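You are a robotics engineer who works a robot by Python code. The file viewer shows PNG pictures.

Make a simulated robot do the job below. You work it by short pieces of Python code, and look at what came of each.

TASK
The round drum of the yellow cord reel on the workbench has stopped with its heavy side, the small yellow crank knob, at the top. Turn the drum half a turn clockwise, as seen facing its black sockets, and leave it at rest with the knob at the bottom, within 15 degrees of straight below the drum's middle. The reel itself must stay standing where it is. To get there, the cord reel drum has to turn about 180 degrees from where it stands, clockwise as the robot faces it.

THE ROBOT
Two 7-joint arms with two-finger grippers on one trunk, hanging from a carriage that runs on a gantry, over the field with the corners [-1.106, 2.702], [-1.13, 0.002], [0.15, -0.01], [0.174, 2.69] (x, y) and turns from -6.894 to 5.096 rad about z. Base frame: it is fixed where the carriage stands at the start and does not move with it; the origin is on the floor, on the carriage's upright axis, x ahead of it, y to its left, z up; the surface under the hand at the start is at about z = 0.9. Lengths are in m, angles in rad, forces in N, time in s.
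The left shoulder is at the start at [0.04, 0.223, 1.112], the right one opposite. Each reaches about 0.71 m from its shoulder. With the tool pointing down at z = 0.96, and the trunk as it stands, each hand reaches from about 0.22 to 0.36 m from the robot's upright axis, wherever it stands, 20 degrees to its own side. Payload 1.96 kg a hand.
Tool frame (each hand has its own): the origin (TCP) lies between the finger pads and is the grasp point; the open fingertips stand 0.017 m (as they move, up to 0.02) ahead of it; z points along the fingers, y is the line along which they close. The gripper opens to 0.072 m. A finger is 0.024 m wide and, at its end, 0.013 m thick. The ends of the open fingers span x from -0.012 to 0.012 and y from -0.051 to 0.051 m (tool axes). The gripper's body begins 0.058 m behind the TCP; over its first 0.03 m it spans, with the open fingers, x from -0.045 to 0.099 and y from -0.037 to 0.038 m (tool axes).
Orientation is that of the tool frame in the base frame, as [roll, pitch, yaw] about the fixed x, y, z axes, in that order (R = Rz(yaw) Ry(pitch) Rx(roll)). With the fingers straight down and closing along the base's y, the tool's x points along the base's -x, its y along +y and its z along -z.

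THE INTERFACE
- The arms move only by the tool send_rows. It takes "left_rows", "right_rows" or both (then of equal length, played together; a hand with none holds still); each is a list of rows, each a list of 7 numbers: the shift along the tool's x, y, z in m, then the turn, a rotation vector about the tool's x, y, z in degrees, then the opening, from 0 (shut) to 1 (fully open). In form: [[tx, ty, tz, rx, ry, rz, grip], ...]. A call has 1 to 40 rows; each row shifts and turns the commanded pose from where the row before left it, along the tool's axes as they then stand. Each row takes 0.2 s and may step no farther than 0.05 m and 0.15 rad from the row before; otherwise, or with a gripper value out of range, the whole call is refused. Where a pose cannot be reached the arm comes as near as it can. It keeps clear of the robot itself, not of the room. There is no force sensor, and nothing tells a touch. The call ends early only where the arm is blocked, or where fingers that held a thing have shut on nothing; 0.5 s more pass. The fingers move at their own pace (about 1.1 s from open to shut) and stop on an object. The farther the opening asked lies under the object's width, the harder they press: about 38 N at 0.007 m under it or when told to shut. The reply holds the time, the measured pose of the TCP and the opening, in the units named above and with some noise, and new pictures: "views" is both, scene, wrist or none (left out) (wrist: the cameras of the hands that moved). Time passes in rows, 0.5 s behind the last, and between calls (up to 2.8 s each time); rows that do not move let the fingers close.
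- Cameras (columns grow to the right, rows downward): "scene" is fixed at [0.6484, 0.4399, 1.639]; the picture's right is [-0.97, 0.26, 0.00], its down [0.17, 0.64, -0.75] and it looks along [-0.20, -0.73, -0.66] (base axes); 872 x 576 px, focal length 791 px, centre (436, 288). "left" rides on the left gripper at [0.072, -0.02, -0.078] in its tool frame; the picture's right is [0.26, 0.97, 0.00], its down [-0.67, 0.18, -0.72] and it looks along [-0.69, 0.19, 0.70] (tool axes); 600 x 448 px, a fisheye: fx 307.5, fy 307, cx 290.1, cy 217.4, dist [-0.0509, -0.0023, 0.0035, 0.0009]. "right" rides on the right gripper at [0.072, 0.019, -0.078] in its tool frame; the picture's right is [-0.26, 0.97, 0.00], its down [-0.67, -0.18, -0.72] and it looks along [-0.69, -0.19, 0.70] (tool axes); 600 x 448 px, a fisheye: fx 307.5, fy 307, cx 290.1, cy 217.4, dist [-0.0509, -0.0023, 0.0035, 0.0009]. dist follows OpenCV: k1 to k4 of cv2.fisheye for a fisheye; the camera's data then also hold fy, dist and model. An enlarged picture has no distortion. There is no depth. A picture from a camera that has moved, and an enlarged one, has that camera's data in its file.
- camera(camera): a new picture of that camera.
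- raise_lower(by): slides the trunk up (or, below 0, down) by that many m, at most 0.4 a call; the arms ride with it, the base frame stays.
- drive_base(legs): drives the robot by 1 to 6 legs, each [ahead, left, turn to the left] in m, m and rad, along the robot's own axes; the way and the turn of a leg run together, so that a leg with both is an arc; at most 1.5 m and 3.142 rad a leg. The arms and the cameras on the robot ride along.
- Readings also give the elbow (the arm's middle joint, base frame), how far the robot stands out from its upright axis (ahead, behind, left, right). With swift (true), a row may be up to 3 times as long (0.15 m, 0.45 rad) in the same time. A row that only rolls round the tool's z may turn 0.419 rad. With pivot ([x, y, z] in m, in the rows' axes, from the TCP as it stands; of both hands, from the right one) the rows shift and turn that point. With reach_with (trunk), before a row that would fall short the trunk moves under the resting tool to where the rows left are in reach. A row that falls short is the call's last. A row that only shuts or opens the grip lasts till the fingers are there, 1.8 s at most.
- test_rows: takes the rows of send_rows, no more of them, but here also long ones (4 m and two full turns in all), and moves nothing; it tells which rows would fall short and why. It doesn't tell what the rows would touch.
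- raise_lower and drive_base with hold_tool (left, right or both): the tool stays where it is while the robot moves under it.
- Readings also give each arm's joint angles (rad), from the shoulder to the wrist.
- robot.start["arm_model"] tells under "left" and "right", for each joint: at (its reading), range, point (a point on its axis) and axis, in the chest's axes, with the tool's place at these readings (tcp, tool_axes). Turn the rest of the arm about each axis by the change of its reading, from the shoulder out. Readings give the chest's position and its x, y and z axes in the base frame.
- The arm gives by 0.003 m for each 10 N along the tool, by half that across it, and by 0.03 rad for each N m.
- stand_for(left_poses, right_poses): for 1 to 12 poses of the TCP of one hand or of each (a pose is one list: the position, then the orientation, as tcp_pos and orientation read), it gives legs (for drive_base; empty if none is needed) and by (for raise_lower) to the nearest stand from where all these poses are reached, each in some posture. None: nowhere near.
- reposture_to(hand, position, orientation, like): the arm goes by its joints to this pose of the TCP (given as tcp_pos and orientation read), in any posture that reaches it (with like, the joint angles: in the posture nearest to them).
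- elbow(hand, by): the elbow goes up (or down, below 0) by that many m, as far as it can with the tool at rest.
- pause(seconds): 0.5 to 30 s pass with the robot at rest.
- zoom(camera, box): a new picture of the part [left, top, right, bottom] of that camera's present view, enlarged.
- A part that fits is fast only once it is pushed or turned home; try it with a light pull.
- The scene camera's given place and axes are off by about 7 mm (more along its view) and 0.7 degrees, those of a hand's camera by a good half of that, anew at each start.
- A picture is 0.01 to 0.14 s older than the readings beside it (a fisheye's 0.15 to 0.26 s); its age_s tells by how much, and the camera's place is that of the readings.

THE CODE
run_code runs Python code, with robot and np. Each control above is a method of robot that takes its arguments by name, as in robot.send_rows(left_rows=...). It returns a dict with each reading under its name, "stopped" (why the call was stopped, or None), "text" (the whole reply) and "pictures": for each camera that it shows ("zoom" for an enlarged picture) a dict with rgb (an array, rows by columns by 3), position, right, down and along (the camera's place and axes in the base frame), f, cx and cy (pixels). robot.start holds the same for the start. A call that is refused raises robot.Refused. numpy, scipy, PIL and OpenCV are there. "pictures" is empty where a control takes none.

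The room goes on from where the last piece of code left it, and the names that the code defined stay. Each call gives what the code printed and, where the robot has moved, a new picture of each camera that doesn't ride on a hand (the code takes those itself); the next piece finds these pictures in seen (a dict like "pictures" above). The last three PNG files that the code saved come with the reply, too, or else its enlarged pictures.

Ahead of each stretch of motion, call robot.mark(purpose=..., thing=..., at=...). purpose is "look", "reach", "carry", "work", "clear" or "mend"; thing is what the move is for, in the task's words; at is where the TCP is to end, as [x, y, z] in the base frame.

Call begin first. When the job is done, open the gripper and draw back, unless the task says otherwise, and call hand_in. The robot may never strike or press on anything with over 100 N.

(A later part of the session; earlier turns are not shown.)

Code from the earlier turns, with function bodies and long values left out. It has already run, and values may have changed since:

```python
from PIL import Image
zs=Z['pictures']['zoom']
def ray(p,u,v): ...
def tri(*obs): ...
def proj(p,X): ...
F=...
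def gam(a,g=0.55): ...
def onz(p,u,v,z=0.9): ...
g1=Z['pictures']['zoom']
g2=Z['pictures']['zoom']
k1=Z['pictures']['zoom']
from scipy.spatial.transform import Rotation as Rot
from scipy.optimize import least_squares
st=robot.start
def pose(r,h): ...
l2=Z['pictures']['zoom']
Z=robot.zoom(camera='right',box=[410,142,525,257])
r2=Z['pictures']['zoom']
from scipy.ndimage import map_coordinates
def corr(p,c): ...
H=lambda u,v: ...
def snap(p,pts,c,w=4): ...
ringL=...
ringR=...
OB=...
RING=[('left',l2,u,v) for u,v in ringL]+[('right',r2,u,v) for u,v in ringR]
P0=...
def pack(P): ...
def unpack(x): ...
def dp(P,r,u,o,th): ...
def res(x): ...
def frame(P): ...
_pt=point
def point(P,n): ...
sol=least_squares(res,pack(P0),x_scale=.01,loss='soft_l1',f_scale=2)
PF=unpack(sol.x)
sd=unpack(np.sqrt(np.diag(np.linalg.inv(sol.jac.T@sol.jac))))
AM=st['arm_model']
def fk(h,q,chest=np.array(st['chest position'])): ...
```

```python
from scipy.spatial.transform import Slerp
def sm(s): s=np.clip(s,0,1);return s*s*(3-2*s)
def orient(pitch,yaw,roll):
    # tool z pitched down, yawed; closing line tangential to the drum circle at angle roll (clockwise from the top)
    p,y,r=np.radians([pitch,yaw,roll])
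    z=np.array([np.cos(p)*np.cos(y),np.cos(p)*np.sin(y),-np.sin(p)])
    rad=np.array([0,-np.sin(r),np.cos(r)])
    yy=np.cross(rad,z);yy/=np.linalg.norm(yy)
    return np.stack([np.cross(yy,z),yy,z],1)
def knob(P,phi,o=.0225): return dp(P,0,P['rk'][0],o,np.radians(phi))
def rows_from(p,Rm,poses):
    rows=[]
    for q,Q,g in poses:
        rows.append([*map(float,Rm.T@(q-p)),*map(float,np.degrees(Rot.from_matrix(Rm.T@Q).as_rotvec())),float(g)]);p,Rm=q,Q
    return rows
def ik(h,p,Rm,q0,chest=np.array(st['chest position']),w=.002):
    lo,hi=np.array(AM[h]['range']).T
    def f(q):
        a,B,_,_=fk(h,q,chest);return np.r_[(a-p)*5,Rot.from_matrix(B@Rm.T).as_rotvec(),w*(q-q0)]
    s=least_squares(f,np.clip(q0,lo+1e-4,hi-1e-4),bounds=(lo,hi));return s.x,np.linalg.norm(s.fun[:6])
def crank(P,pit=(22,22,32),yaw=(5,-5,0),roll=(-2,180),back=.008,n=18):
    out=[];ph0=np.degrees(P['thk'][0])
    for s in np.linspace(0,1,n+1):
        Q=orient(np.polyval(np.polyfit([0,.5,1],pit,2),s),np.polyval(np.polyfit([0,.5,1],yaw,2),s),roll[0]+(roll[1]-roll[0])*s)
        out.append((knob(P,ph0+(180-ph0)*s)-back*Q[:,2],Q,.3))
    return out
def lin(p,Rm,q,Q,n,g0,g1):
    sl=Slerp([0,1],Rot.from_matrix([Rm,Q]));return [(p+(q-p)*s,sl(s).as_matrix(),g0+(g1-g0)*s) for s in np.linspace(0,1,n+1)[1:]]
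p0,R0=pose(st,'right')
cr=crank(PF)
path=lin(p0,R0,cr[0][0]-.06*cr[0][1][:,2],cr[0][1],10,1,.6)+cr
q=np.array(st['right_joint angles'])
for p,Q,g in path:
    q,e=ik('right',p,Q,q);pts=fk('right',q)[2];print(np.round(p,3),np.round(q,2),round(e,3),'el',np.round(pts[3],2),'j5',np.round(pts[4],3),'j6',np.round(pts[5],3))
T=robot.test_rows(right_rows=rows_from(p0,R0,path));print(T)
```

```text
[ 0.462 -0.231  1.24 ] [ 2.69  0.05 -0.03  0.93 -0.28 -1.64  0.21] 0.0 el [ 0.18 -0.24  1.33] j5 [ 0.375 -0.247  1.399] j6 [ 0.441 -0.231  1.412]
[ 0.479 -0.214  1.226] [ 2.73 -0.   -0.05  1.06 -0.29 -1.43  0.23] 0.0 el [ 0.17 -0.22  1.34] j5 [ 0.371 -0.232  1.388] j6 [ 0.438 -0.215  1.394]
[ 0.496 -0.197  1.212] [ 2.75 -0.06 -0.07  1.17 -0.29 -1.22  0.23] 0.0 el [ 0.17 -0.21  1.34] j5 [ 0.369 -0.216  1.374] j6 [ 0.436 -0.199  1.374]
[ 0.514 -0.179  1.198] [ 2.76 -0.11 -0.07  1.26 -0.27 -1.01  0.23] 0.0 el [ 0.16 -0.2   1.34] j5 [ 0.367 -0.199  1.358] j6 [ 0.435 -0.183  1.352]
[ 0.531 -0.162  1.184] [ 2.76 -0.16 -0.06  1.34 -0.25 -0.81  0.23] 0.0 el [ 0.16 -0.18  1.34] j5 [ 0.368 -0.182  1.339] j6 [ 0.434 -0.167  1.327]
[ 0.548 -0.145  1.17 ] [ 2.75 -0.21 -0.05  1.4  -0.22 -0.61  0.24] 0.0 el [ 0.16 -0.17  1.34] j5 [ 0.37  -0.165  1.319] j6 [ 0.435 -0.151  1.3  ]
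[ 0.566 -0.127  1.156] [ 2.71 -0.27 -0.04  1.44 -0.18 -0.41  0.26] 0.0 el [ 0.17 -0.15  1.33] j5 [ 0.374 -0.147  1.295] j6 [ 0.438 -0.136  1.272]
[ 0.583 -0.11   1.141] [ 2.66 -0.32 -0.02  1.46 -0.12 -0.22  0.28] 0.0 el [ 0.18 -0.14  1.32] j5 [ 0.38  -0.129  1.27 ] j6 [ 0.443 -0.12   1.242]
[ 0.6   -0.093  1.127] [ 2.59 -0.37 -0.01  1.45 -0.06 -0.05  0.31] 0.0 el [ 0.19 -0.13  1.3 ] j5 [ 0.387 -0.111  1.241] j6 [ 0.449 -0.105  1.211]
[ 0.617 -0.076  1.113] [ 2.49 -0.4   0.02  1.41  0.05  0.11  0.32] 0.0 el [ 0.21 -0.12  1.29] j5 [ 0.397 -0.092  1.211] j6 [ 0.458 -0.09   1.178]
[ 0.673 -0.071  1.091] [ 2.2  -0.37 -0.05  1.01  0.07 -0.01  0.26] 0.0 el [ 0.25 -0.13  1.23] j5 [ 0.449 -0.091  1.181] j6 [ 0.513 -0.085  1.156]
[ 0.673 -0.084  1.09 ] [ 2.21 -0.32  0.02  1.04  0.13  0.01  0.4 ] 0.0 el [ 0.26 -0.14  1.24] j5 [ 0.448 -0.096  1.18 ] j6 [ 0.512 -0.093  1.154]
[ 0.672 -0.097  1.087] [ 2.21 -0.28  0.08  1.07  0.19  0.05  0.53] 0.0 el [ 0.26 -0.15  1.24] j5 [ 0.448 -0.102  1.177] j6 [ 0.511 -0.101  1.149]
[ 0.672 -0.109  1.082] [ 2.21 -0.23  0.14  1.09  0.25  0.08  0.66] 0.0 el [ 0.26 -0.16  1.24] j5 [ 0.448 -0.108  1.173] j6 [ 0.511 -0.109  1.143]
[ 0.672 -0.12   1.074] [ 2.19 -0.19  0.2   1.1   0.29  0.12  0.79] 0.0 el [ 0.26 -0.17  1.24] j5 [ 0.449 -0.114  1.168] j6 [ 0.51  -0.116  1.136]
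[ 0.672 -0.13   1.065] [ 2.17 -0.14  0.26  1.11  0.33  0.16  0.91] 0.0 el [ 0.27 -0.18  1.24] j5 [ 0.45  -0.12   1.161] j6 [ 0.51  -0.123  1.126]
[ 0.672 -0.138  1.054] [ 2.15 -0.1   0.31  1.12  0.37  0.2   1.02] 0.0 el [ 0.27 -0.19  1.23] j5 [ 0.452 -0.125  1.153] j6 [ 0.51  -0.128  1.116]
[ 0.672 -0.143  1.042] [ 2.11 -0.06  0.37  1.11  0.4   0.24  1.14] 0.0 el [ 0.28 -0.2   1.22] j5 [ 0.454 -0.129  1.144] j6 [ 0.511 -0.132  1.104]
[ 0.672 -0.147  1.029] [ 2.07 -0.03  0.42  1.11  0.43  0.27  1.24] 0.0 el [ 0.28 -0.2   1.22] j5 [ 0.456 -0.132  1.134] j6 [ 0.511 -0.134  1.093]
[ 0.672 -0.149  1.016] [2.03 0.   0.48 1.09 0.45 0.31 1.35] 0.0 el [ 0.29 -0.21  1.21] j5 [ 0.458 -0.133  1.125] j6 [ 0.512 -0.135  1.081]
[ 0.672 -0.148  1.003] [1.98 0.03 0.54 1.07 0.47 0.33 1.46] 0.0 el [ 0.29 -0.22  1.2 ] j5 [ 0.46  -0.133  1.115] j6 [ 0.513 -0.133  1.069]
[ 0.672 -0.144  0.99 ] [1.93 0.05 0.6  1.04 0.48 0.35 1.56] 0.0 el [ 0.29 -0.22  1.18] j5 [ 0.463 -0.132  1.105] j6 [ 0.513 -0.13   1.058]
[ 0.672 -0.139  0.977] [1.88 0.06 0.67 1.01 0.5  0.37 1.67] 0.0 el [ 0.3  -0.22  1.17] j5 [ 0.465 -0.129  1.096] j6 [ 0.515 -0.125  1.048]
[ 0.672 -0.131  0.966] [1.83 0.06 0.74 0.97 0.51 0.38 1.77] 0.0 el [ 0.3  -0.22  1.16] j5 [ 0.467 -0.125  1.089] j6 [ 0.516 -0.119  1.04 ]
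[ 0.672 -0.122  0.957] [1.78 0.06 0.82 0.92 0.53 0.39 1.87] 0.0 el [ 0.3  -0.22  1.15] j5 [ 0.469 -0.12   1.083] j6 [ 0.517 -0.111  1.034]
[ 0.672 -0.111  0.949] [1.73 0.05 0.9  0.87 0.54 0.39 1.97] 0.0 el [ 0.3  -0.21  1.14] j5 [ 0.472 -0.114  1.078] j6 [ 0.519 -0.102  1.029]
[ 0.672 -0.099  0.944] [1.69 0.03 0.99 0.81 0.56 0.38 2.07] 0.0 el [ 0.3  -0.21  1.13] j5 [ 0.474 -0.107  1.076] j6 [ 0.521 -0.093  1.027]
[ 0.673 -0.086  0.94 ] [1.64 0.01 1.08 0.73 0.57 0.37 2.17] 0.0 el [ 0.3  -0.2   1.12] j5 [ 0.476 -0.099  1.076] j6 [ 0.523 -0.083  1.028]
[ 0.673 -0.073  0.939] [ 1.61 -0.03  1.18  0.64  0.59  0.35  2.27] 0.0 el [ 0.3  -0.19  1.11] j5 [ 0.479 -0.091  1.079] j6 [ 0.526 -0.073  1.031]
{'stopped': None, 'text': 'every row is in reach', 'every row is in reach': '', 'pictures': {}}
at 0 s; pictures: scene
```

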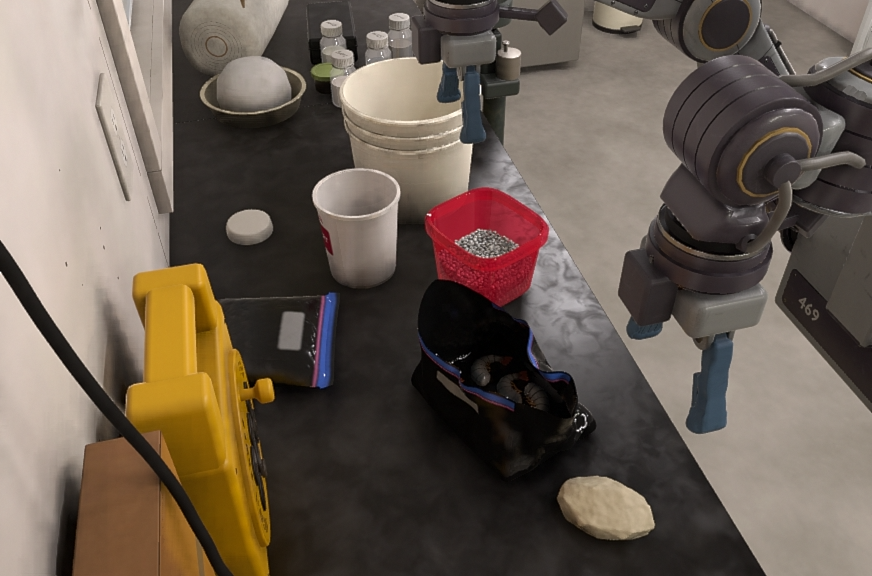

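```python
CK=dict(pit=(16,23,34),yaw=(6,-5,-2))
cr=crank(PF,**CK)
Qg=cr[0][1];pg=cr[0][0];pre=pg-.04*Qg[:,2]
n=15;sl=Slerp([0,1],Rot.from_matrix([R0,Qg]))
c1=pre-.07*Qg[:,2]
app=[]
for i in range(1,n+1):
    s=sm(i/n);app.append(((1-s)**2*p0+2*s*(1-s)*c1+s*s*pre,sl(s).as_matrix(),1-.42*min(1,i/10)))
rows=rows_from(p0,R0,app)
print(max(np.linalg.norm(r[:3]) for r in rows),np.radians(max(np.linalg.norm(r[3:6]) for r in rows)))
T=robot.test_rows(right_rows=rows_from(p0,R0,app+cr));print(T['text'])
if T['text'].startswith('every'):
    robot.mark(purpose='reach',thing='yellow crank knob of the cord reel',at=[float(v) for v in pre])
    r1=robot.send_rows(right_rows=rows,views='both');print(r1['text'],pre)
    Image.fromarray(r1['pictures']['right']['rgb']).save('r1.png')
    Z=robot.zoom(camera='scene',box=[215,320,395,440]); s1=Z['pictures']['zoom'];Image.fromarray(s1['rgb']).save('s1.png')
```

```text
0.03462430530041071 0.12964214963084655
every row is in reach
t: 3.5
left_tcp_pos: [0.4051, 0.1286, 1.2559]
left_orientation: [3.141, 0.0, 3.141]
left_width: 0.0718
left_joint angles: [2.81, -0.134, 0.223, 1.019, 0.253, -1.775, 0.007]
left_elbow: [0.1493, 0.1803, 1.3481]
right_tcp_pos: [0.6352, -0.0745, 1.1019]
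right_orientation: [-3.022, 1.291, -2.913]
right_width: 0.0417
right_joint angles: [2.356, -0.199, 0.288, 1.34, 0.257, 0.293, 0.042]
right_elbow: [0.2394, -0.1637, 1.2731]
right joints allow a turn about the tool's z of: [5.585, -0.698]
trunk travel left (down, up): [-0.515, 0.325]
robot x, y, heading: [-0.0015, -0.0011, -0.002]
stands out: [0.662, 0.094, 0.28, 0.283]
chest position: [0.0008, 0.0001, 1.1129]
chest axes: [[1.0, 0.0, 0.0], [0.0, 1.0, 0.0], [0.0, 0.0, 1.0]] [ 0.6344 -0.0748  1.1011]
at 3 s; pictures: scene, r1.png, s1.png
```

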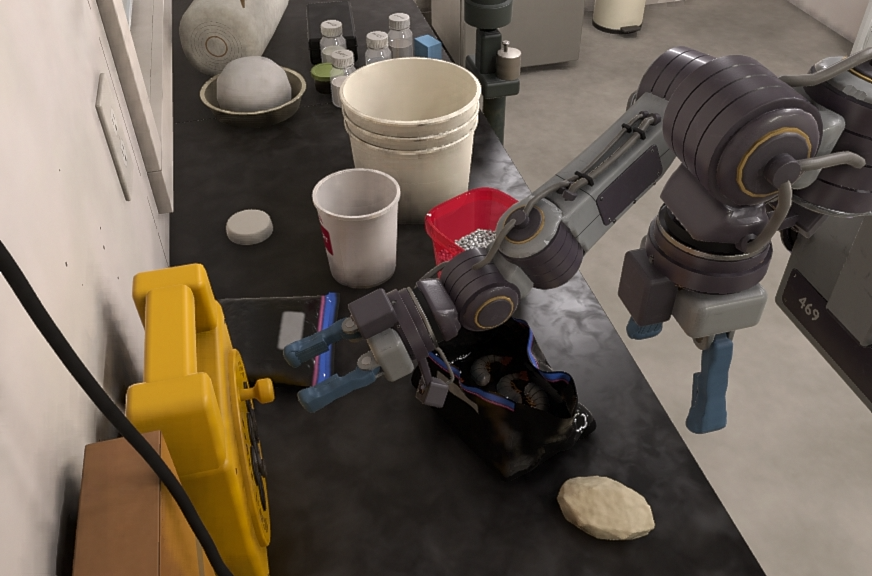

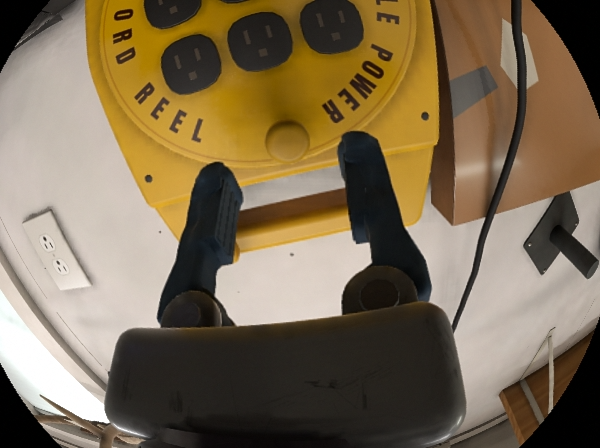

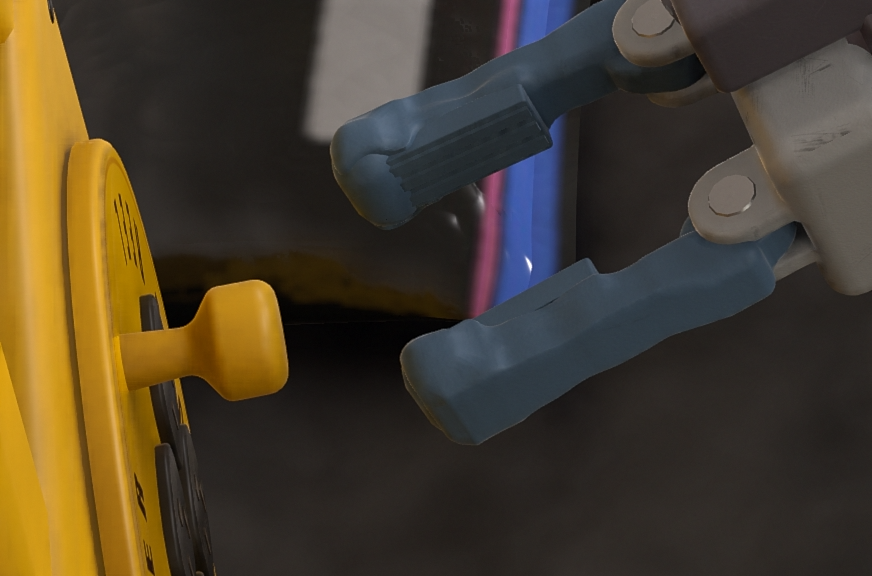

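```python
Z=robot.zoom(camera='right',box=[140,0,440,300]); r3=Z['pictures']['zoom'];Image.fromarray(gam(r3['rgb'],.6)).resize((1200,1200),Image.LANCZOS).save('r3.png')
Z=robot.zoom(camera='right',box=[160,100,420,360]); r4=Z['pictures']['zoom'];Image.fromarray(gam(r4['rgb'],.5)).resize((1200,1200),Image.LANCZOS).save('r4.png')
print({k:v for k,v in r3.items() if k!='rgb'})
for n in ['tR','tM','tL','kf','sTL','sTR']: print(n,np.array(proj(corr(r3,PF['right']),point(PF,n)))*2+.5)
p1,R1=pose(r1,'right')
for q in [(0,-.021,0),(0,.021,0),(0,-.022,.0195),(0,.022,.0195)]:
    print(q,np.round(proj(corr(s1,PF['scene']),p1+R1@q)),np.array(proj(corr(r4,PF['right']),p1+R1@q))*2+.5)
```

```text
{'position': array([ 0.5395, -0.0669,  1.0531]), 'right': array([-0.0406,  0.9746,  0.2201]), 'down': array([-0.4818, -0.2121,  0.8502]), 'along': array([ 0.8753, -0.0715,  0.4783]), 'f': 423.2, 'cx': 300.1, 'cy': 452.6, 'age_s': 0.172}
tR [284.2428 461.3098]
tM [515.4158 389.3611]
tL [758.0078 313.8584]
kf [598.0344 712.45  ]
sTL [1037.3741  592.1487]
sTR [162.3618 801.4513]
(0, -0.021, 0) [439. 153.] [384.6825 572.2738]
(0, 0.021, 0) [496. 306.] [822.5119 489.4264]
(0, -0.022, 0.0195) [348. 193.] [399.7606 440.5679]
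(0, 0.022, 0.0195) [403. 356.] [807.9096 354.3515]
at 3 s; pictures: r3.png, r4.png
```

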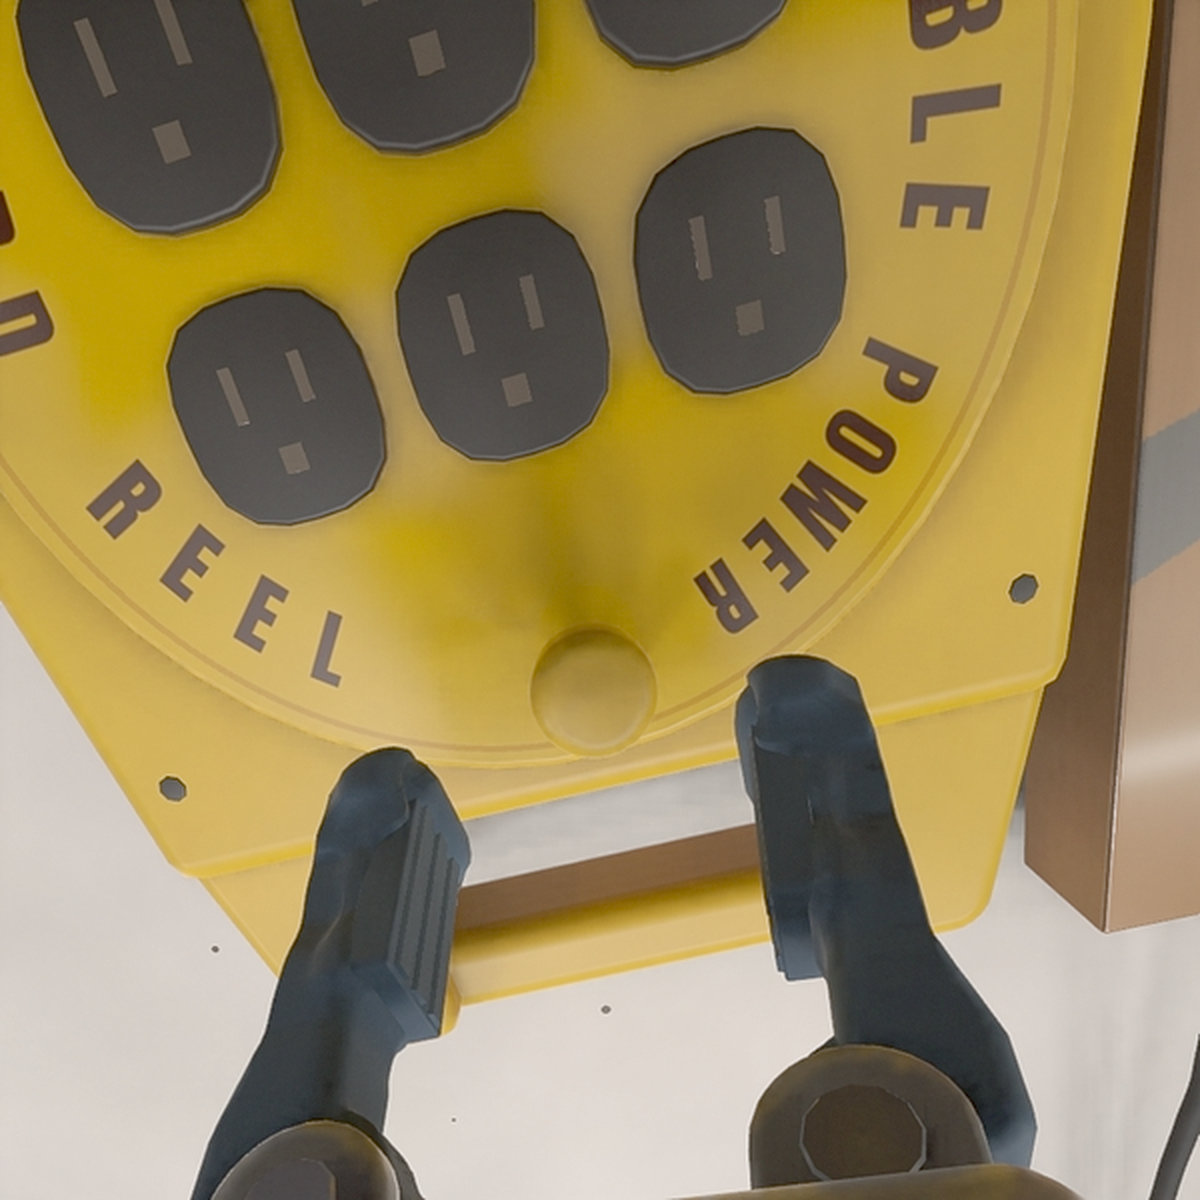

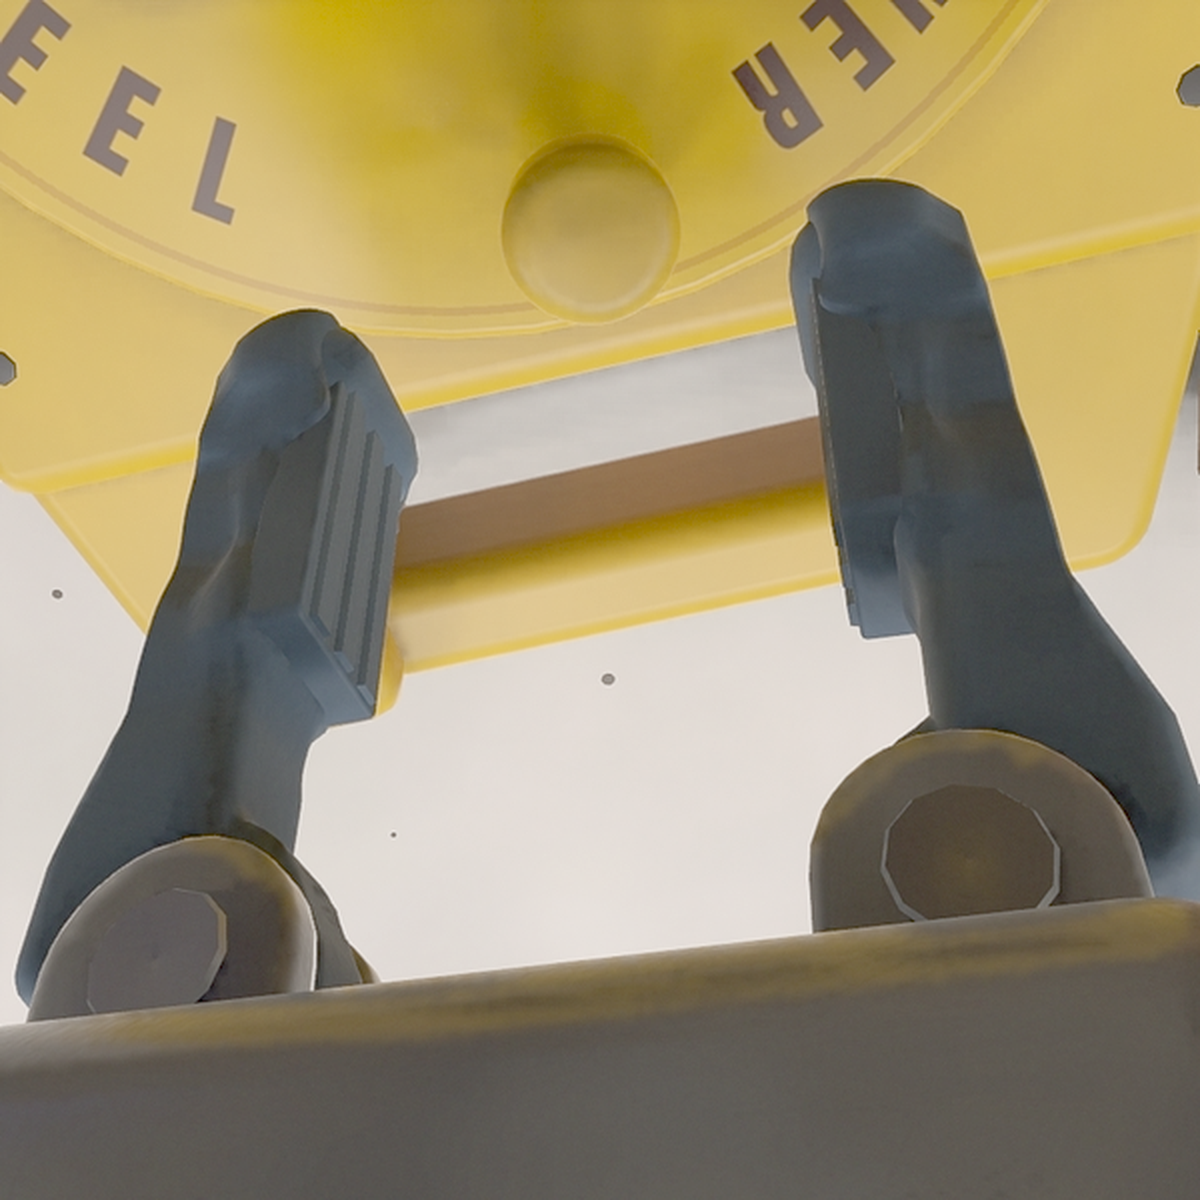

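```python
for n,uv in dict(tR=(294,459),tM=(516,390),tL=(750,318),bR=(171,142),bM=(427,53),kf=(594,697),sTL=(1023,588),sTR=(173,788)).items(): OB.append(('right',r3,n,*H(*uv),2 if n[0]=='k' else 1.))
RING=[x for i,x in enumerate(RING) if i!=4]+[('right',r3,u,v) for u,v in snap(r3,[H(*x) for x in [(1053,50),(1040,200),(995,370),(920,525),(690,720),(480,748),(330,722),(200,661),(80,557),(10,470)]],(230,90),4)]
OB+=[('right',r4,'h+-',*H(157,958),2),('right',r4,'h++',*H(971,858),2),('scene',s1,'h--',653,18,2),('scene',s1,'h-+',731,195,2),
('right',r4,'p+-',*H(299,613),2.5),('right',r4,'p--',*H(374,714),2.5),('right',r4,'p++',*H(862,637),3),('scene',s1,'p--',521,85,3),('scene',s1,'p+-',552,145,3),('scene',s1,'p-+',588,258,3)]
P0['hh']=np.array([.01,.018,-.05]);P0['pp']=np.array([.007,.016,-.02])
_pt2=point
def point(P,n):
    if n[0] in 'hp' and n[1] in '+-':
        return p1+R1@(P[n[0]*2]*np.array([1 if n[1]=='+' else -1,1 if n[2]=='+' else -1,1]))
    return _pt2(P,n)
sol=least_squares(res,pack(P0),x_scale=.01,loss='soft_l1',f_scale=2);PF2=unpack(sol.x)
sd=unpack(np.sqrt(np.diag(np.linalg.inv(sol.jac.T@sol.jac))))
for k in PF2: print(k,PF2[k],sd[k])
print(np.round(res(sol.x),1))
print(point(PF2,'kf'),point(PF,'kf'))
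kc=knob(PF2,np.degrees(PF2['thk'][0]));print('knob in tool',R1.T@(kc-p1))
c=corr(r4,PF2['right']);print('diam',178/2/c['f']*((kc-c['position'])@c['along']))
c=corr(k1,PF2['scene']);print('diam',243/c['f']*((kc-c['position'])@c['along']))
for q in [(0,-.021,0),(0,.021,0),(0,-.022,.0195),(0,.022,.0195),(0,-.02,.008)]:
    print(q,np.round(proj(corr(s1,PF2['scene']),p1+R1@q)),np.array(proj(corr(r4,PF2['right']),p1+R1@q))*2+.5)
X,e=tri((corr(s1,PF2['scene']),414,203),(corr(r4,PF2['right']),*H(335,385)));print('pad front corner',R1.T@(X-p1),e)
X,e=tri((corr(s1,PF2['scene']),388,160),(corr(r4,PF2['right']),*H(403,487)));print('pad front corner',R1.T@(X-p1),e)
```

```text
left [-0.0045  0.0045 -0.0024 -0.0046 -0.0013 -0.0036] [0.0015 0.0017 0.0014 0.0038 0.0032 0.0031]
right [ 0.0012  0.0036 -0.0042  0.0046 -0.0075 -0.0084] [0.0002 0.0008 0.0008 0.0033 0.0017 0.0025]
scene [ 0.0027 -0.0035 -0.0041 -0.0028 -0.0127  0.01  ] [0.0028 0.0021 0.0021 0.0029 0.0039 0.0032]
C [ 0.7039 -0.0745  1.0164] [0.0012 0.0005 0.0008]
yaw [-0.0087] [0.0027]
th [-0.0394] [0.0029]
rr [0.0909] [0.0005]
rk [0.0757] [0.0007]
thk [-0.0407] [0.0041]
kl [0.0287] [0.0006]
pin [ 0.0401  0.0281 -0.015   0.0027] [0.0001 0.0006 0.0005 0.0004]
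scr [-0.0082] [0.0005]
bagA [ 0.5065 -0.2061  0.9941] [0.0016 0.0017 0.0026]
bagB [ 0.4364 -0.0668  0.9983] [0.0013 0.0012 0.0022]
bagC [ 0.4074 -0.2298  0.9926] [0.0014 0.0017 0.0025]
fz [0.0125 0.016 ] [0.0012 0.0013]
lean [0.0036] [0.0054]
qTL [-0.092   0.0827] [0.0003 0.0007]
qTR [0.0921 0.0832] [0.0005 0.0007]
qBL [-0.0846 -0.0975] [0.0008 0.001 ]
qBR [ 0.0852 -0.0962] [0.0008 0.0009]
hh [ 0.0092  0.0252 -0.0491] [0.0005 0.0003 0.0008]
pp [ 0.0076  0.0225 -0.0197] [0.0004 0.0003 0.0008]
[  0.    0.    0.   -0.4  -0.1   0.3   0.   -0.6   0.3   0.1  -0.1  -0.
  -0.9  -0.5   0.2  -0.1   0.    0.    0.    0.1   0.1   0.1  -0.7  -0.3
   0.2  -0.1  -0.2   0.5   0.   -0.1   0.9  -1.5  -0.3  -0.3  -0.   -0.
  -0.3   0.4   1.4   0.3  -2.3  -0.5   0.4   0.1   0.4  -0.5   0.2  -0.1
  -0.6  -0.8  -0.7  -0.    0.2  -0.2  -0.4   0.9  -0.3   1.1  -0.4  -1.1
  -0.1   0.3   1.2   0.    1.3   0.3  -1.   -0.7   0.1   0.3   0.3   0.
   0.5   0.1   0.3   0.    0.2   0.2   0.   -0.    0.3   1.1   0.5  -0.
  -0.1  -0.1   0.8   0.1   0.4   0.5  -0.7  -0.9  -0.6  -0.2  -0.3   0.6
  -0.7   1.6  -1.5 -20.    0.9   4.1  -0.2  -1.2  -0.    0.5   0.2  -0.3
  -0.2   0.4   0.2  -0.1  -0.2  -0.   -0.1  -0.2  -0.4  -0.4  -0.5  -0.3
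   0.6   0.1  -0.2  -0.   -0.5  -0.1  -0.2  -0.1  -0.1  -0.1   0.1  -0.9
  -0.7   2.6   5.8   5.5  -0.8  -0.5  -0.2  -0.2  -0.1  -1.8   1.8  -1.
  -0.9  -0.3  -0.7   0.5   1.4  -1.7   0.9  -1.5  -1.7   0.5  -0.7  -0.8
  -0.4  -1.6   1.3  -0.2  -0.3  -0.3]
[ 0.6755 -0.0712  1.0922] [ 0.6737 -0.0699  1.0879]
knob in tool [-0.0033 -0.0017  0.0475]
diam 0.022046082555849555
diam 0.022616895455363793
(0, -0.021, 0) [449. 169.] [383.5351 507.9492]
(0, 0.021, 0) [506. 323.] [815.9459 423.9058]
(0, -0.022, 0.0195) [359. 210.] [399.601  384.5736]
(0, 0.022, 0.0195) [414. 373.] [803.3352 297.7169]
(0, -0.02, 0.008) [414. 191.] [403.4894 451.2976]
pad front corner [ 0.008  -0.0244  0.0102] [0.0001, 0.0001]
pad front corner [-0.007  -0.0234  0.01  ] [0.0007, 0.0007]
at 3 s; pictures: none, as the robot has not moved
```

```python
rr_=res(sol.x)
for i,o in enumerate(OB):
    if np.abs(rr_[2*i:2*i+2]).max()>2: print(o[0],o[2],rr_[2*i:2*i+2])
rg=rr_[2*len(OB):2*len(OB)+len(RING)]
RING=[x for x,e in zip(RING,rg) if abs(e)<2]
OB=[o for i,o in enumerate(OB) if np.abs(rr_[2*i:2*i+2]).max()<10]
sol=least_squares(res,sol.x,x_scale=.01,loss='soft_l1',f_scale=2);PF2=unpack(sol.x)
sd=unpack(np.sqrt(np.diag(np.linalg.inv(sol.jac.T@sol.jac))))
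for k in PF2: print(k,PF2[k],sd[k])
print(np.round(res(sol.x),1))
kc=knob(PF2,np.degrees(PF2['thk'][0]));print('knob',kc,'in tool',R1.T@(kc-p1))
from PIL import ImageDraw
def overlay(p,cn,pts,name,scale=1,g=.6,P=None):
    P=P or PF2
    im=Image.fromarray(gam(p['rgb'],g));im=im.resize((im.width*scale,im.height*scale),Image.LANCZOS);d=ImageDraw.Draw(im)
    for X in pts:
        u,v=(np.array(proj(corr(p,P[cn]),X))+.5)*scale-.5;d.ellipse([u-3,v-3,u+3,v+3],outline='red',width=2)
    im.save(name)
pts=[p1+R1@np.array([x,y,z]) for x in (-.0076,.0076) for y in (-.02085,.02085) for z in (-.02,0,.01,.02)]+[point(PF2,'kf'),point(PF2,'ks')]
overlay(s1,'scene',pts,'o1.png',2);overlay(r4,'right',pts,'o2.png',2)
```

```text
scene kf [-2.3489 -0.5402]
right p++ [ -1.5095 -20.0254]
scene p-- [0.9304 4.1041]
left [-0.0044  0.0055 -0.002  -0.0047 -0.0009 -0.0019] [0.0015 0.0018 0.0014 0.0038 0.0031 0.0031]
right [ 0.0014  0.0034 -0.0038  0.0047 -0.0068 -0.0057] [0.0003 0.0008 0.0007 0.0033 0.0016 0.0025]
scene [ 0.0023 -0.0046 -0.0053 -0.005  -0.0127  0.0113] [0.0028 0.0021 0.0021 0.003  0.0038 0.0031]
C [ 0.705  -0.074   1.0159] [0.0012 0.0005 0.0008]
yaw [-0.0106] [0.0027]
th [-0.038] [0.0029]
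rr [0.0911] [0.0005]
rk [0.0762] [0.0007]
thk [-0.0385] [0.0041]
kl [0.029] [0.0006]
pin [ 0.0401  0.0287 -0.0144  0.0031] [0.0001 0.0006 0.0005 0.0004]
scr [-0.0079] [0.0005]
bagA [ 0.507  -0.2054  0.9939] [0.0016 0.0017 0.0026]
bagB [ 0.437  -0.0659  0.9983] [0.0013 0.0012 0.0022]
bagC [ 0.4079 -0.2289  0.9924] [0.0014 0.0017 0.0025]
fz [0.013  0.0165] [0.0012 0.0012]
lean [0.0028] [0.0054]
qTL [-0.092   0.0835] [0.0003 0.0007]
qTR [0.0921 0.0836] [0.0005 0.0007]
qBL [-0.0849 -0.0969] [0.0008 0.001 ]
qBR [ 0.085  -0.0959] [0.0008 0.0009]
hh [ 0.0088  0.0253 -0.0485] [0.0005 0.0003 0.0008]
pp [ 0.0078  0.0222 -0.0189] [0.0004 0.0004 0.0008]
[-0.1  0.  -0.  -0.4 -0.1  0.4 -0.1 -0.6  0.3  0.2 -0.1  0.1 -0.9 -0.5
  0.3  0.2  0.   0.   0.   0.1  0.3  0.1 -0.6 -0.3  0.3 -0.1 -0.2  0.5
 -0.1 -0.1  0.9 -1.5 -0.4 -0.  -0.   0.   0.1  0.4  0.9  0.5 -2.3 -0.5
  0.5  0.1  0.4 -0.5  0.2 -0.  -0.6 -0.8 -0.7 -0.   0.2 -0.1 -0.4  0.8
 -0.3  1.1 -0.4 -1.1 -0.1  0.2  1.  -0.1  1.4  0.3 -1.  -0.7  0.1  0.3
  0.2 -0.1  0.3  0.  -0.1 -0.1 -0.1  0.1 -0.2  0.   0.3  0.8 -0.2 -0.4
 -0.1  0.   0.5  0.3  0.   0.  -0.5 -0.9 -0.2  0.1 -0.5 -0.7 -0.4  1.
  0.6  4.  -0.2 -0.8 -0.5 -0.3  0.3 -0.1 -0.1  0.5  0.1 -0.2 -0.3 -0.2
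  0.1  0.1 -0.2 -0.3 -0.5 -0.4  0.4  0.  -0.1  0.2 -0.2  0.2  0.1  0.2
  0.1  0.1  0.1 -0.3  0.  -0.   0.1  0.2 -0.  -0.  -1.7  2.2 -0.8 -0.9
 -0.2 -0.4  0.6  1.4 -1.5  0.9 -1.4 -1.1  0.5 -0.9 -1.1 -0.6 -1.6  1.4
  0.  -0.2  0.1]
knob [ 0.6828 -0.0708  1.0921] in tool [-0.0036 -0.0014  0.0485]
at 3 s; pictures: o1.png, o2.png
```

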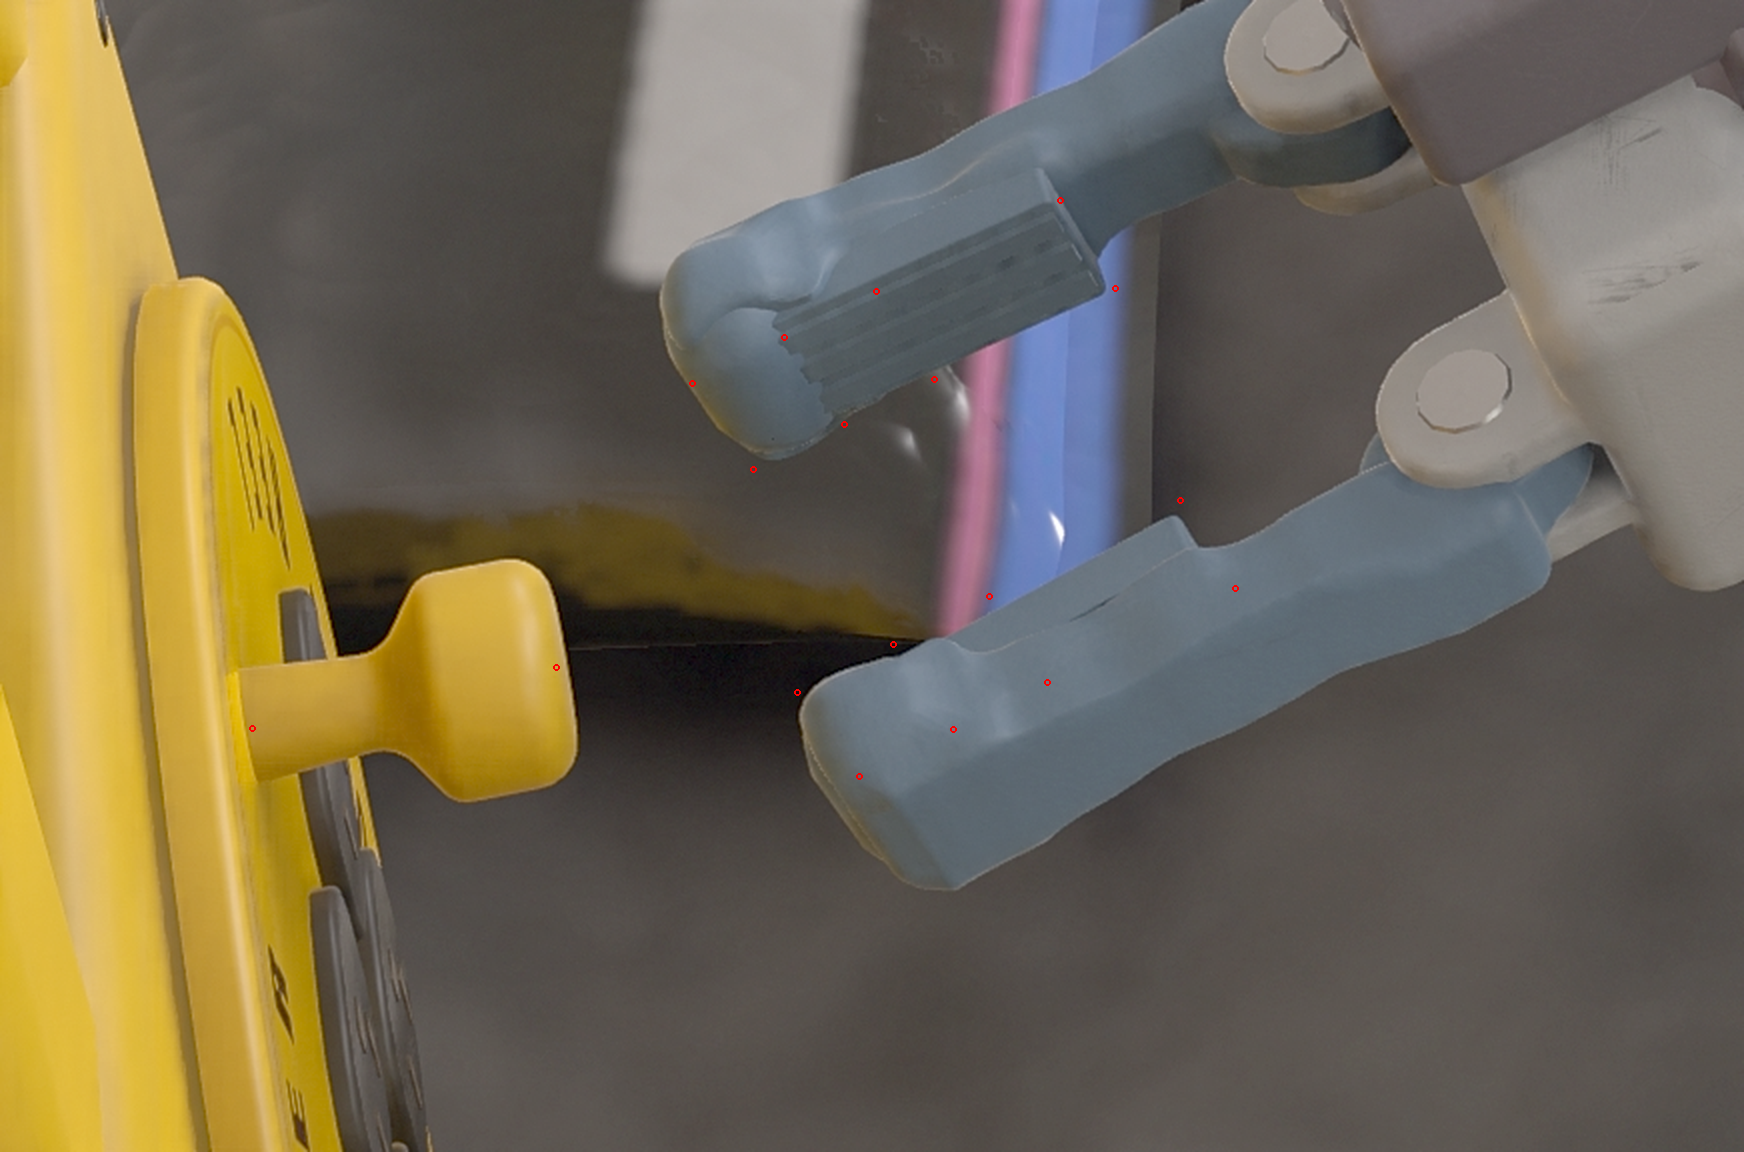

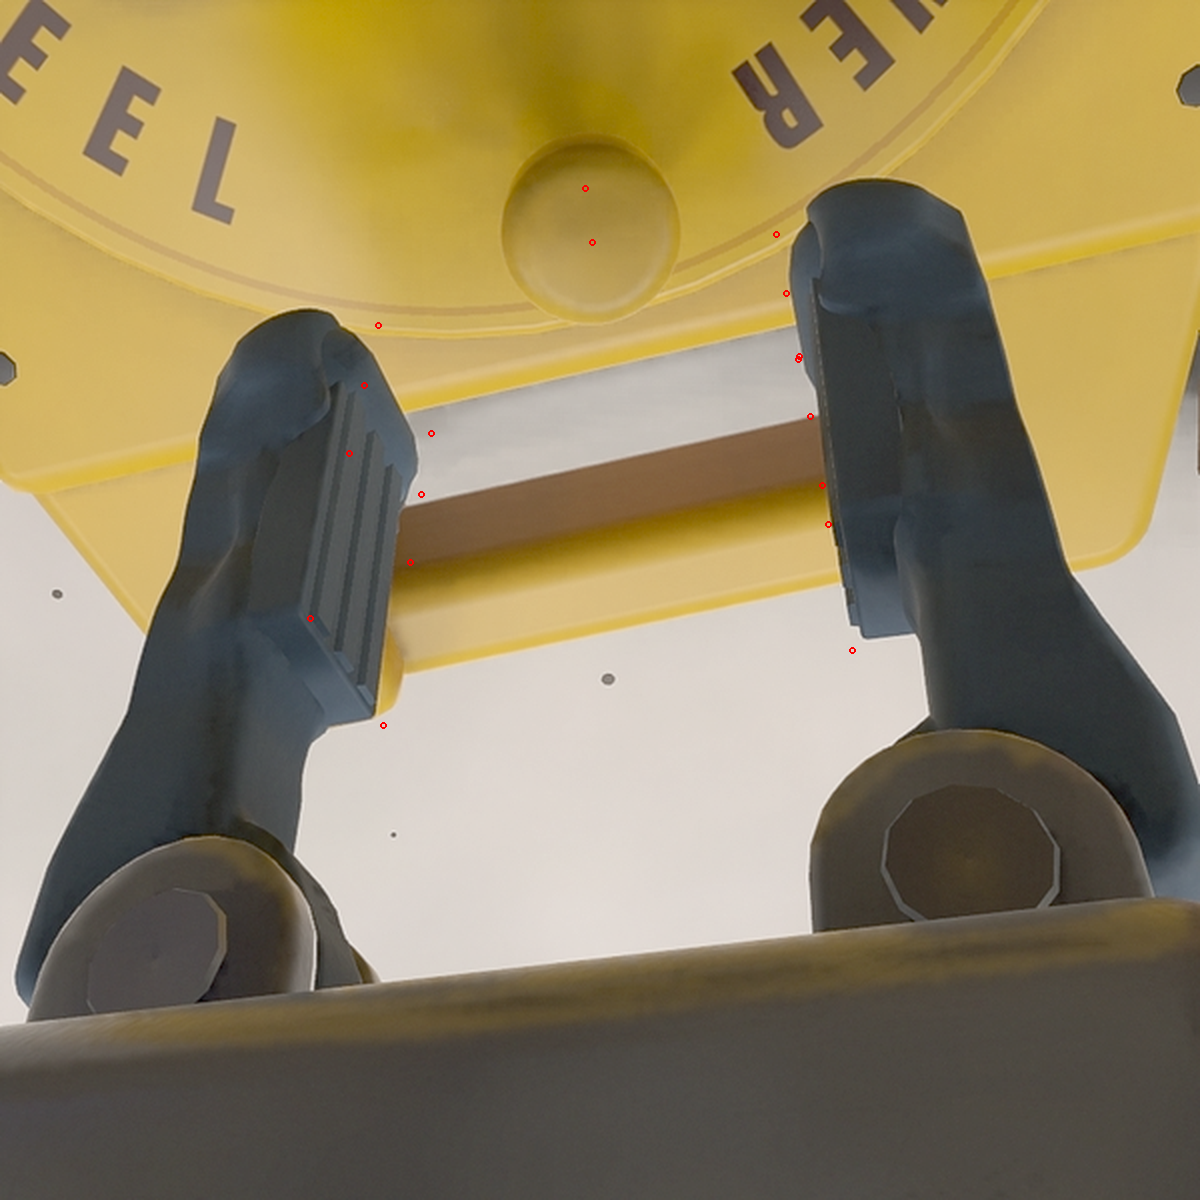

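```python
PU={k:v.copy() for k,v in PF2.items()};PU['lean'][0]=0;PU['C']=np.array([0.7050,-0.0739,1.0155])
def knob(P,phi,o=.024): return dp(P,0,P['rk'][0],o,np.radians(phi))
def crank_pose(P,s,pit=(16,23,33),yaw=(6,-5,-2),roll=(-2,180),back=.009):
    ph0=np.degrees(P['thk'][0])
    Q=orient(np.polyval(np.polyfit([0,.5,1],pit,2),s),np.polyval(np.polyfit([0,.5,1],yaw,2),s),roll[0]+(roll[1]-roll[0])*s)
    return knob(P,ph0+(180-ph0)*s)-back*Q[:,2],Q
pg,Qg2=crank_pose(PU,0)
cmd=(pre,Qg)
G=.29
n=6
seq=[(pre+(pg-pre)*sm(i/n),Qg2,[.58,.56,.52,.48,.44,.40][i-1]) for i in range(1,n+1)]+[(pg,Qg2,G)]
rows=rows_from(*cmd,seq)
print(robot.test_rows(right_rows=rows_from(*cmd,seq+[(*crank_pose(PU,s),G) for s in np.linspace(0,1,25)[1:]]))['text'])
robot.mark(purpose='reach',thing='yellow crank knob of the cord reel',at=[float(v) for v in pg])
rg=robot.send_rows(right_rows=rows,views='none');cmd=(pg,Qg2);print(rg['text'],pg)
Z=robot.zoom(camera='right',box=[160,100,420,360]); r5=Z['pictures']['zoom'];Image.fromarray(gam(r5['rgb'],.5)).resize((1200,1200),Image.LANCZOS).save('r5.png')
Z=robot.zoom(camera='scene',box=[215,320,395,440]); s2=Z['pictures']['zoom'];Image.fromarray(s2['rgb']).save('s2.png')
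```

```text
every row is in reach
t: 5.5
left_tcp_pos: [0.4051, 0.1286, 1.256]
left_orientation: [3.141, 0.0, 3.141]
left_width: 0.0718
left_joint angles: [2.81, -0.134, 0.223, 1.019, 0.253, -1.775, 0.007]
left_elbow: [0.1534, 0.1834, 1.3474]
right_tcp_pos: [0.6746, -0.0705, 1.0938]
right_orientation: [-3.022, 1.285, -2.91]
right_width: 0.021
right_joint angles: [2.187, -0.218, 0.244, 1.054, 0.229, 0.176, -0.01]
right_elbow: [0.2627, -0.159, 1.2378]
right joints allow a turn about the tool's z of: [5.585, -3.316]
trunk travel left (down, up): [-0.515, 0.325]
robot x, y, heading: [-0.0015, -0.0011, -0.002]
stands out: [0.699, 0.094, 0.28, 0.283]
chest position: [0.0009, 0.0001, 1.1129]
chest axes: [[1.0, 0.0, 0.0], [0.0, 1.0, 0.0], [0.0, 0.0, 1.0]] [ 0.6724 -0.0716  1.0941]
at 6 s; pictures: scene, r5.png, s2.png
```

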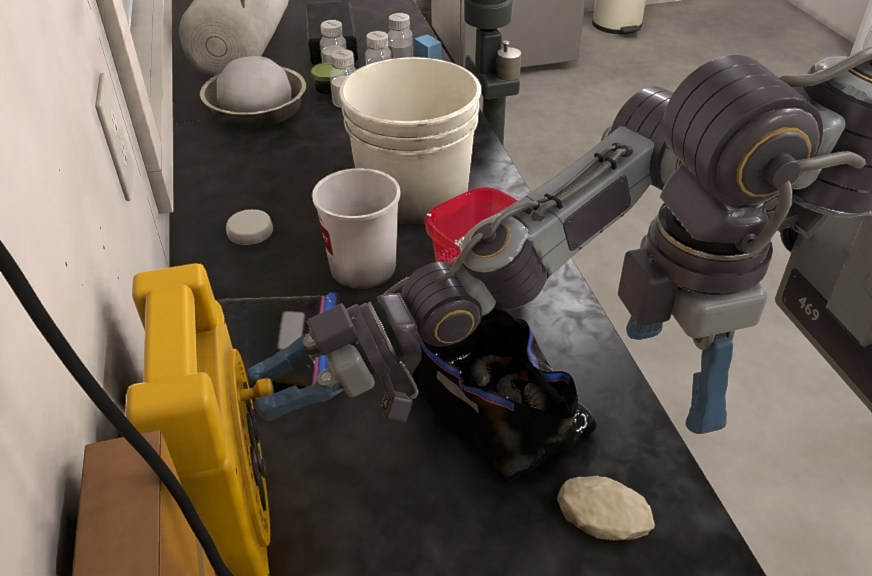

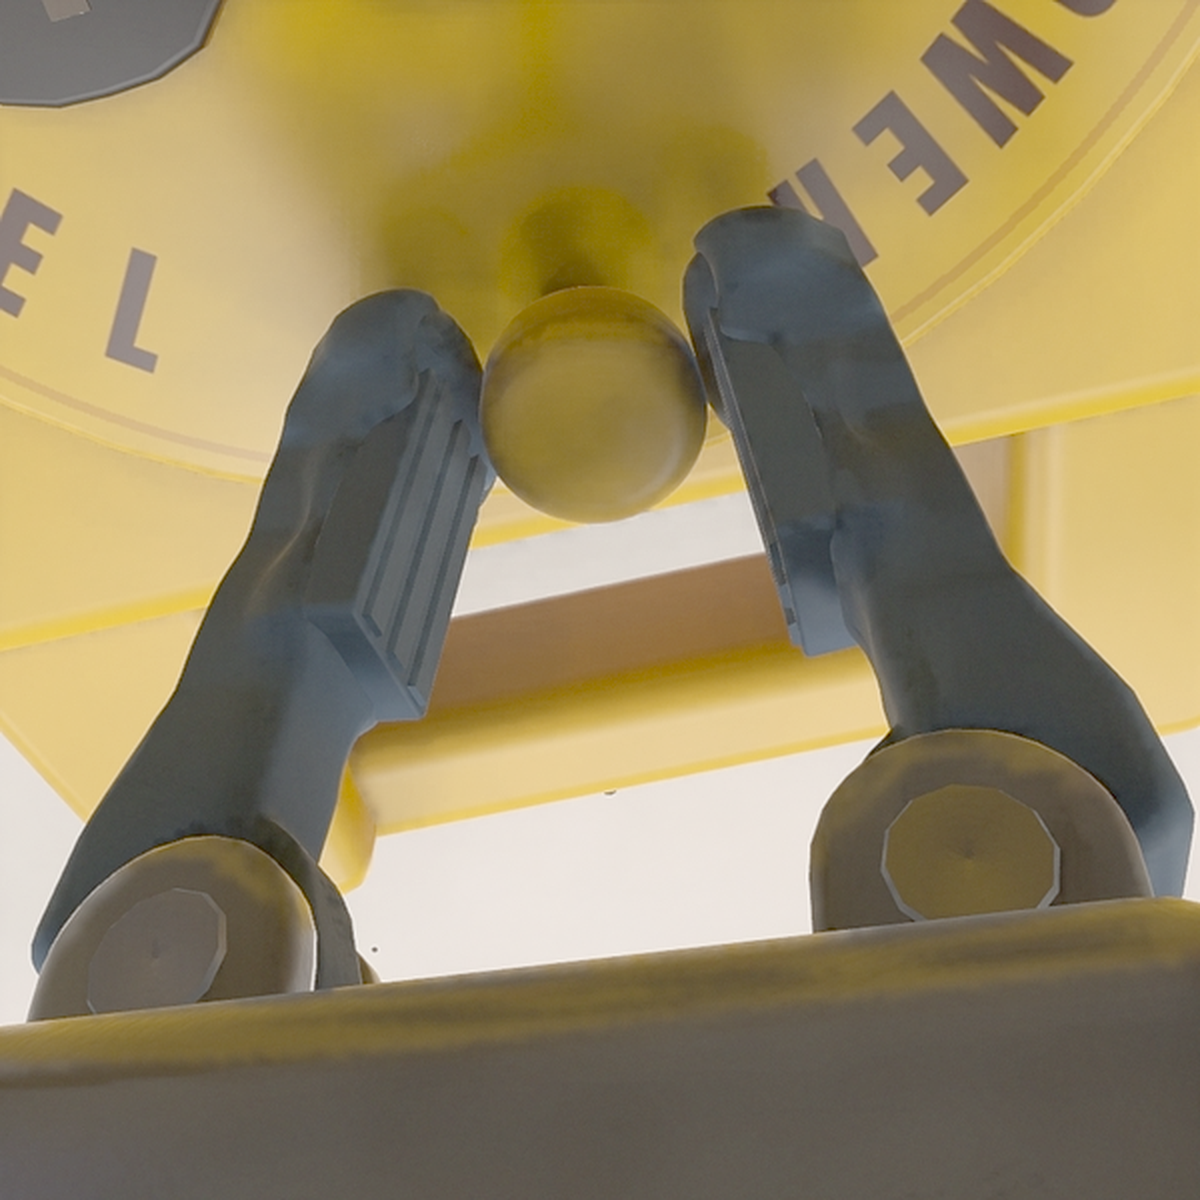

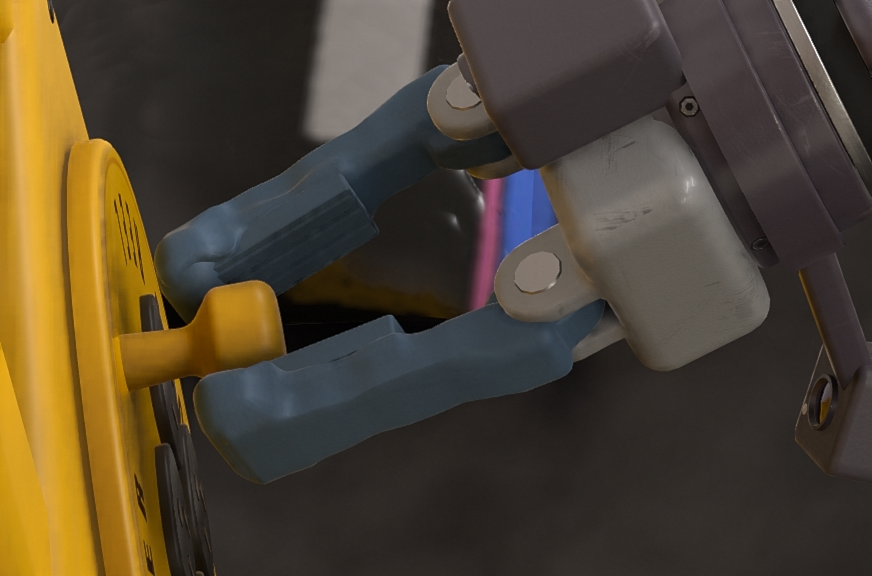

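```python
p2,R2=pose(rg,'right')
print('fk',fk('right',rg['right_joint angles'],np.array(rg['chest position']))[0],p2,'| before',fk('right',r1['right_joint angles'],np.array(r1['chest position']))[0],p1)
print('cam-derived tcp',r5['position']-R2@np.array([.072,.019,-.078]),'| before',r4['position']-R1@np.array([.072,.019,-.078]))
for sy in (-1,1): print(proj(corr(s2,PF2['scene']),p2+R2@(PF2['hh']*[-1,sy,1])))
X,e=tri((corr(s2,PF2['scene']),252,341),(corr(r5,PF2['right']),*H(594,404)));print(X,R2.T@(X-p2),e)
print(np.array(proj(corr(r5,PF2['right']),knob(PU,np.degrees(PU['thk'][0]))))*2+.5)
a=frame(PU)[0]
tips=np.array([[x,y,z] for x in (-.009,.009) for y,z in ((.012,.019),(.022,.0195),(-.012,.019),(-.022,.0195))])
for s in np.linspace(0,1,9):
    p,Q=crank_pose(PU,s);print(round(s,2),'tip clearance',round(min((PU['C']-(p+Q@t))@a for t in tips),4))
```

```text
fk [ 0.6744 -0.0705  1.0944] [ 0.6746 -0.0705  1.0938] | before [ 0.6366 -0.073   1.1018] [ 0.6352 -0.0745  1.1019]
cam-derived tcp [ 0.6739 -0.0708  1.0949] | before [ 0.6356 -0.0735  1.1015]
(np.float64(460.39859902708486), np.float64(96.88845306790535))
(np.float64(531.1587572599925), np.float64(280.73877503987126))
[ 0.6813 -0.0707  1.092 ] [-0.0001 -0.0009  0.0068] [0.0003, 0.0003]
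[594.3581 398.6392]
0.0 tip clearance 0.0088
0.12 tip clearance 0.0098
0.25 tip clearance 0.0068
0.38 tip clearance 0.0057
0.5 tip clearance 0.0052
0.62 tip clearance 0.0043
0.75 tip clearance 0.0048
0.88 tip clearance 0.007
1.0 tip clearance 0.0098
at 6 s; pictures: none, as the robot has not moved
```

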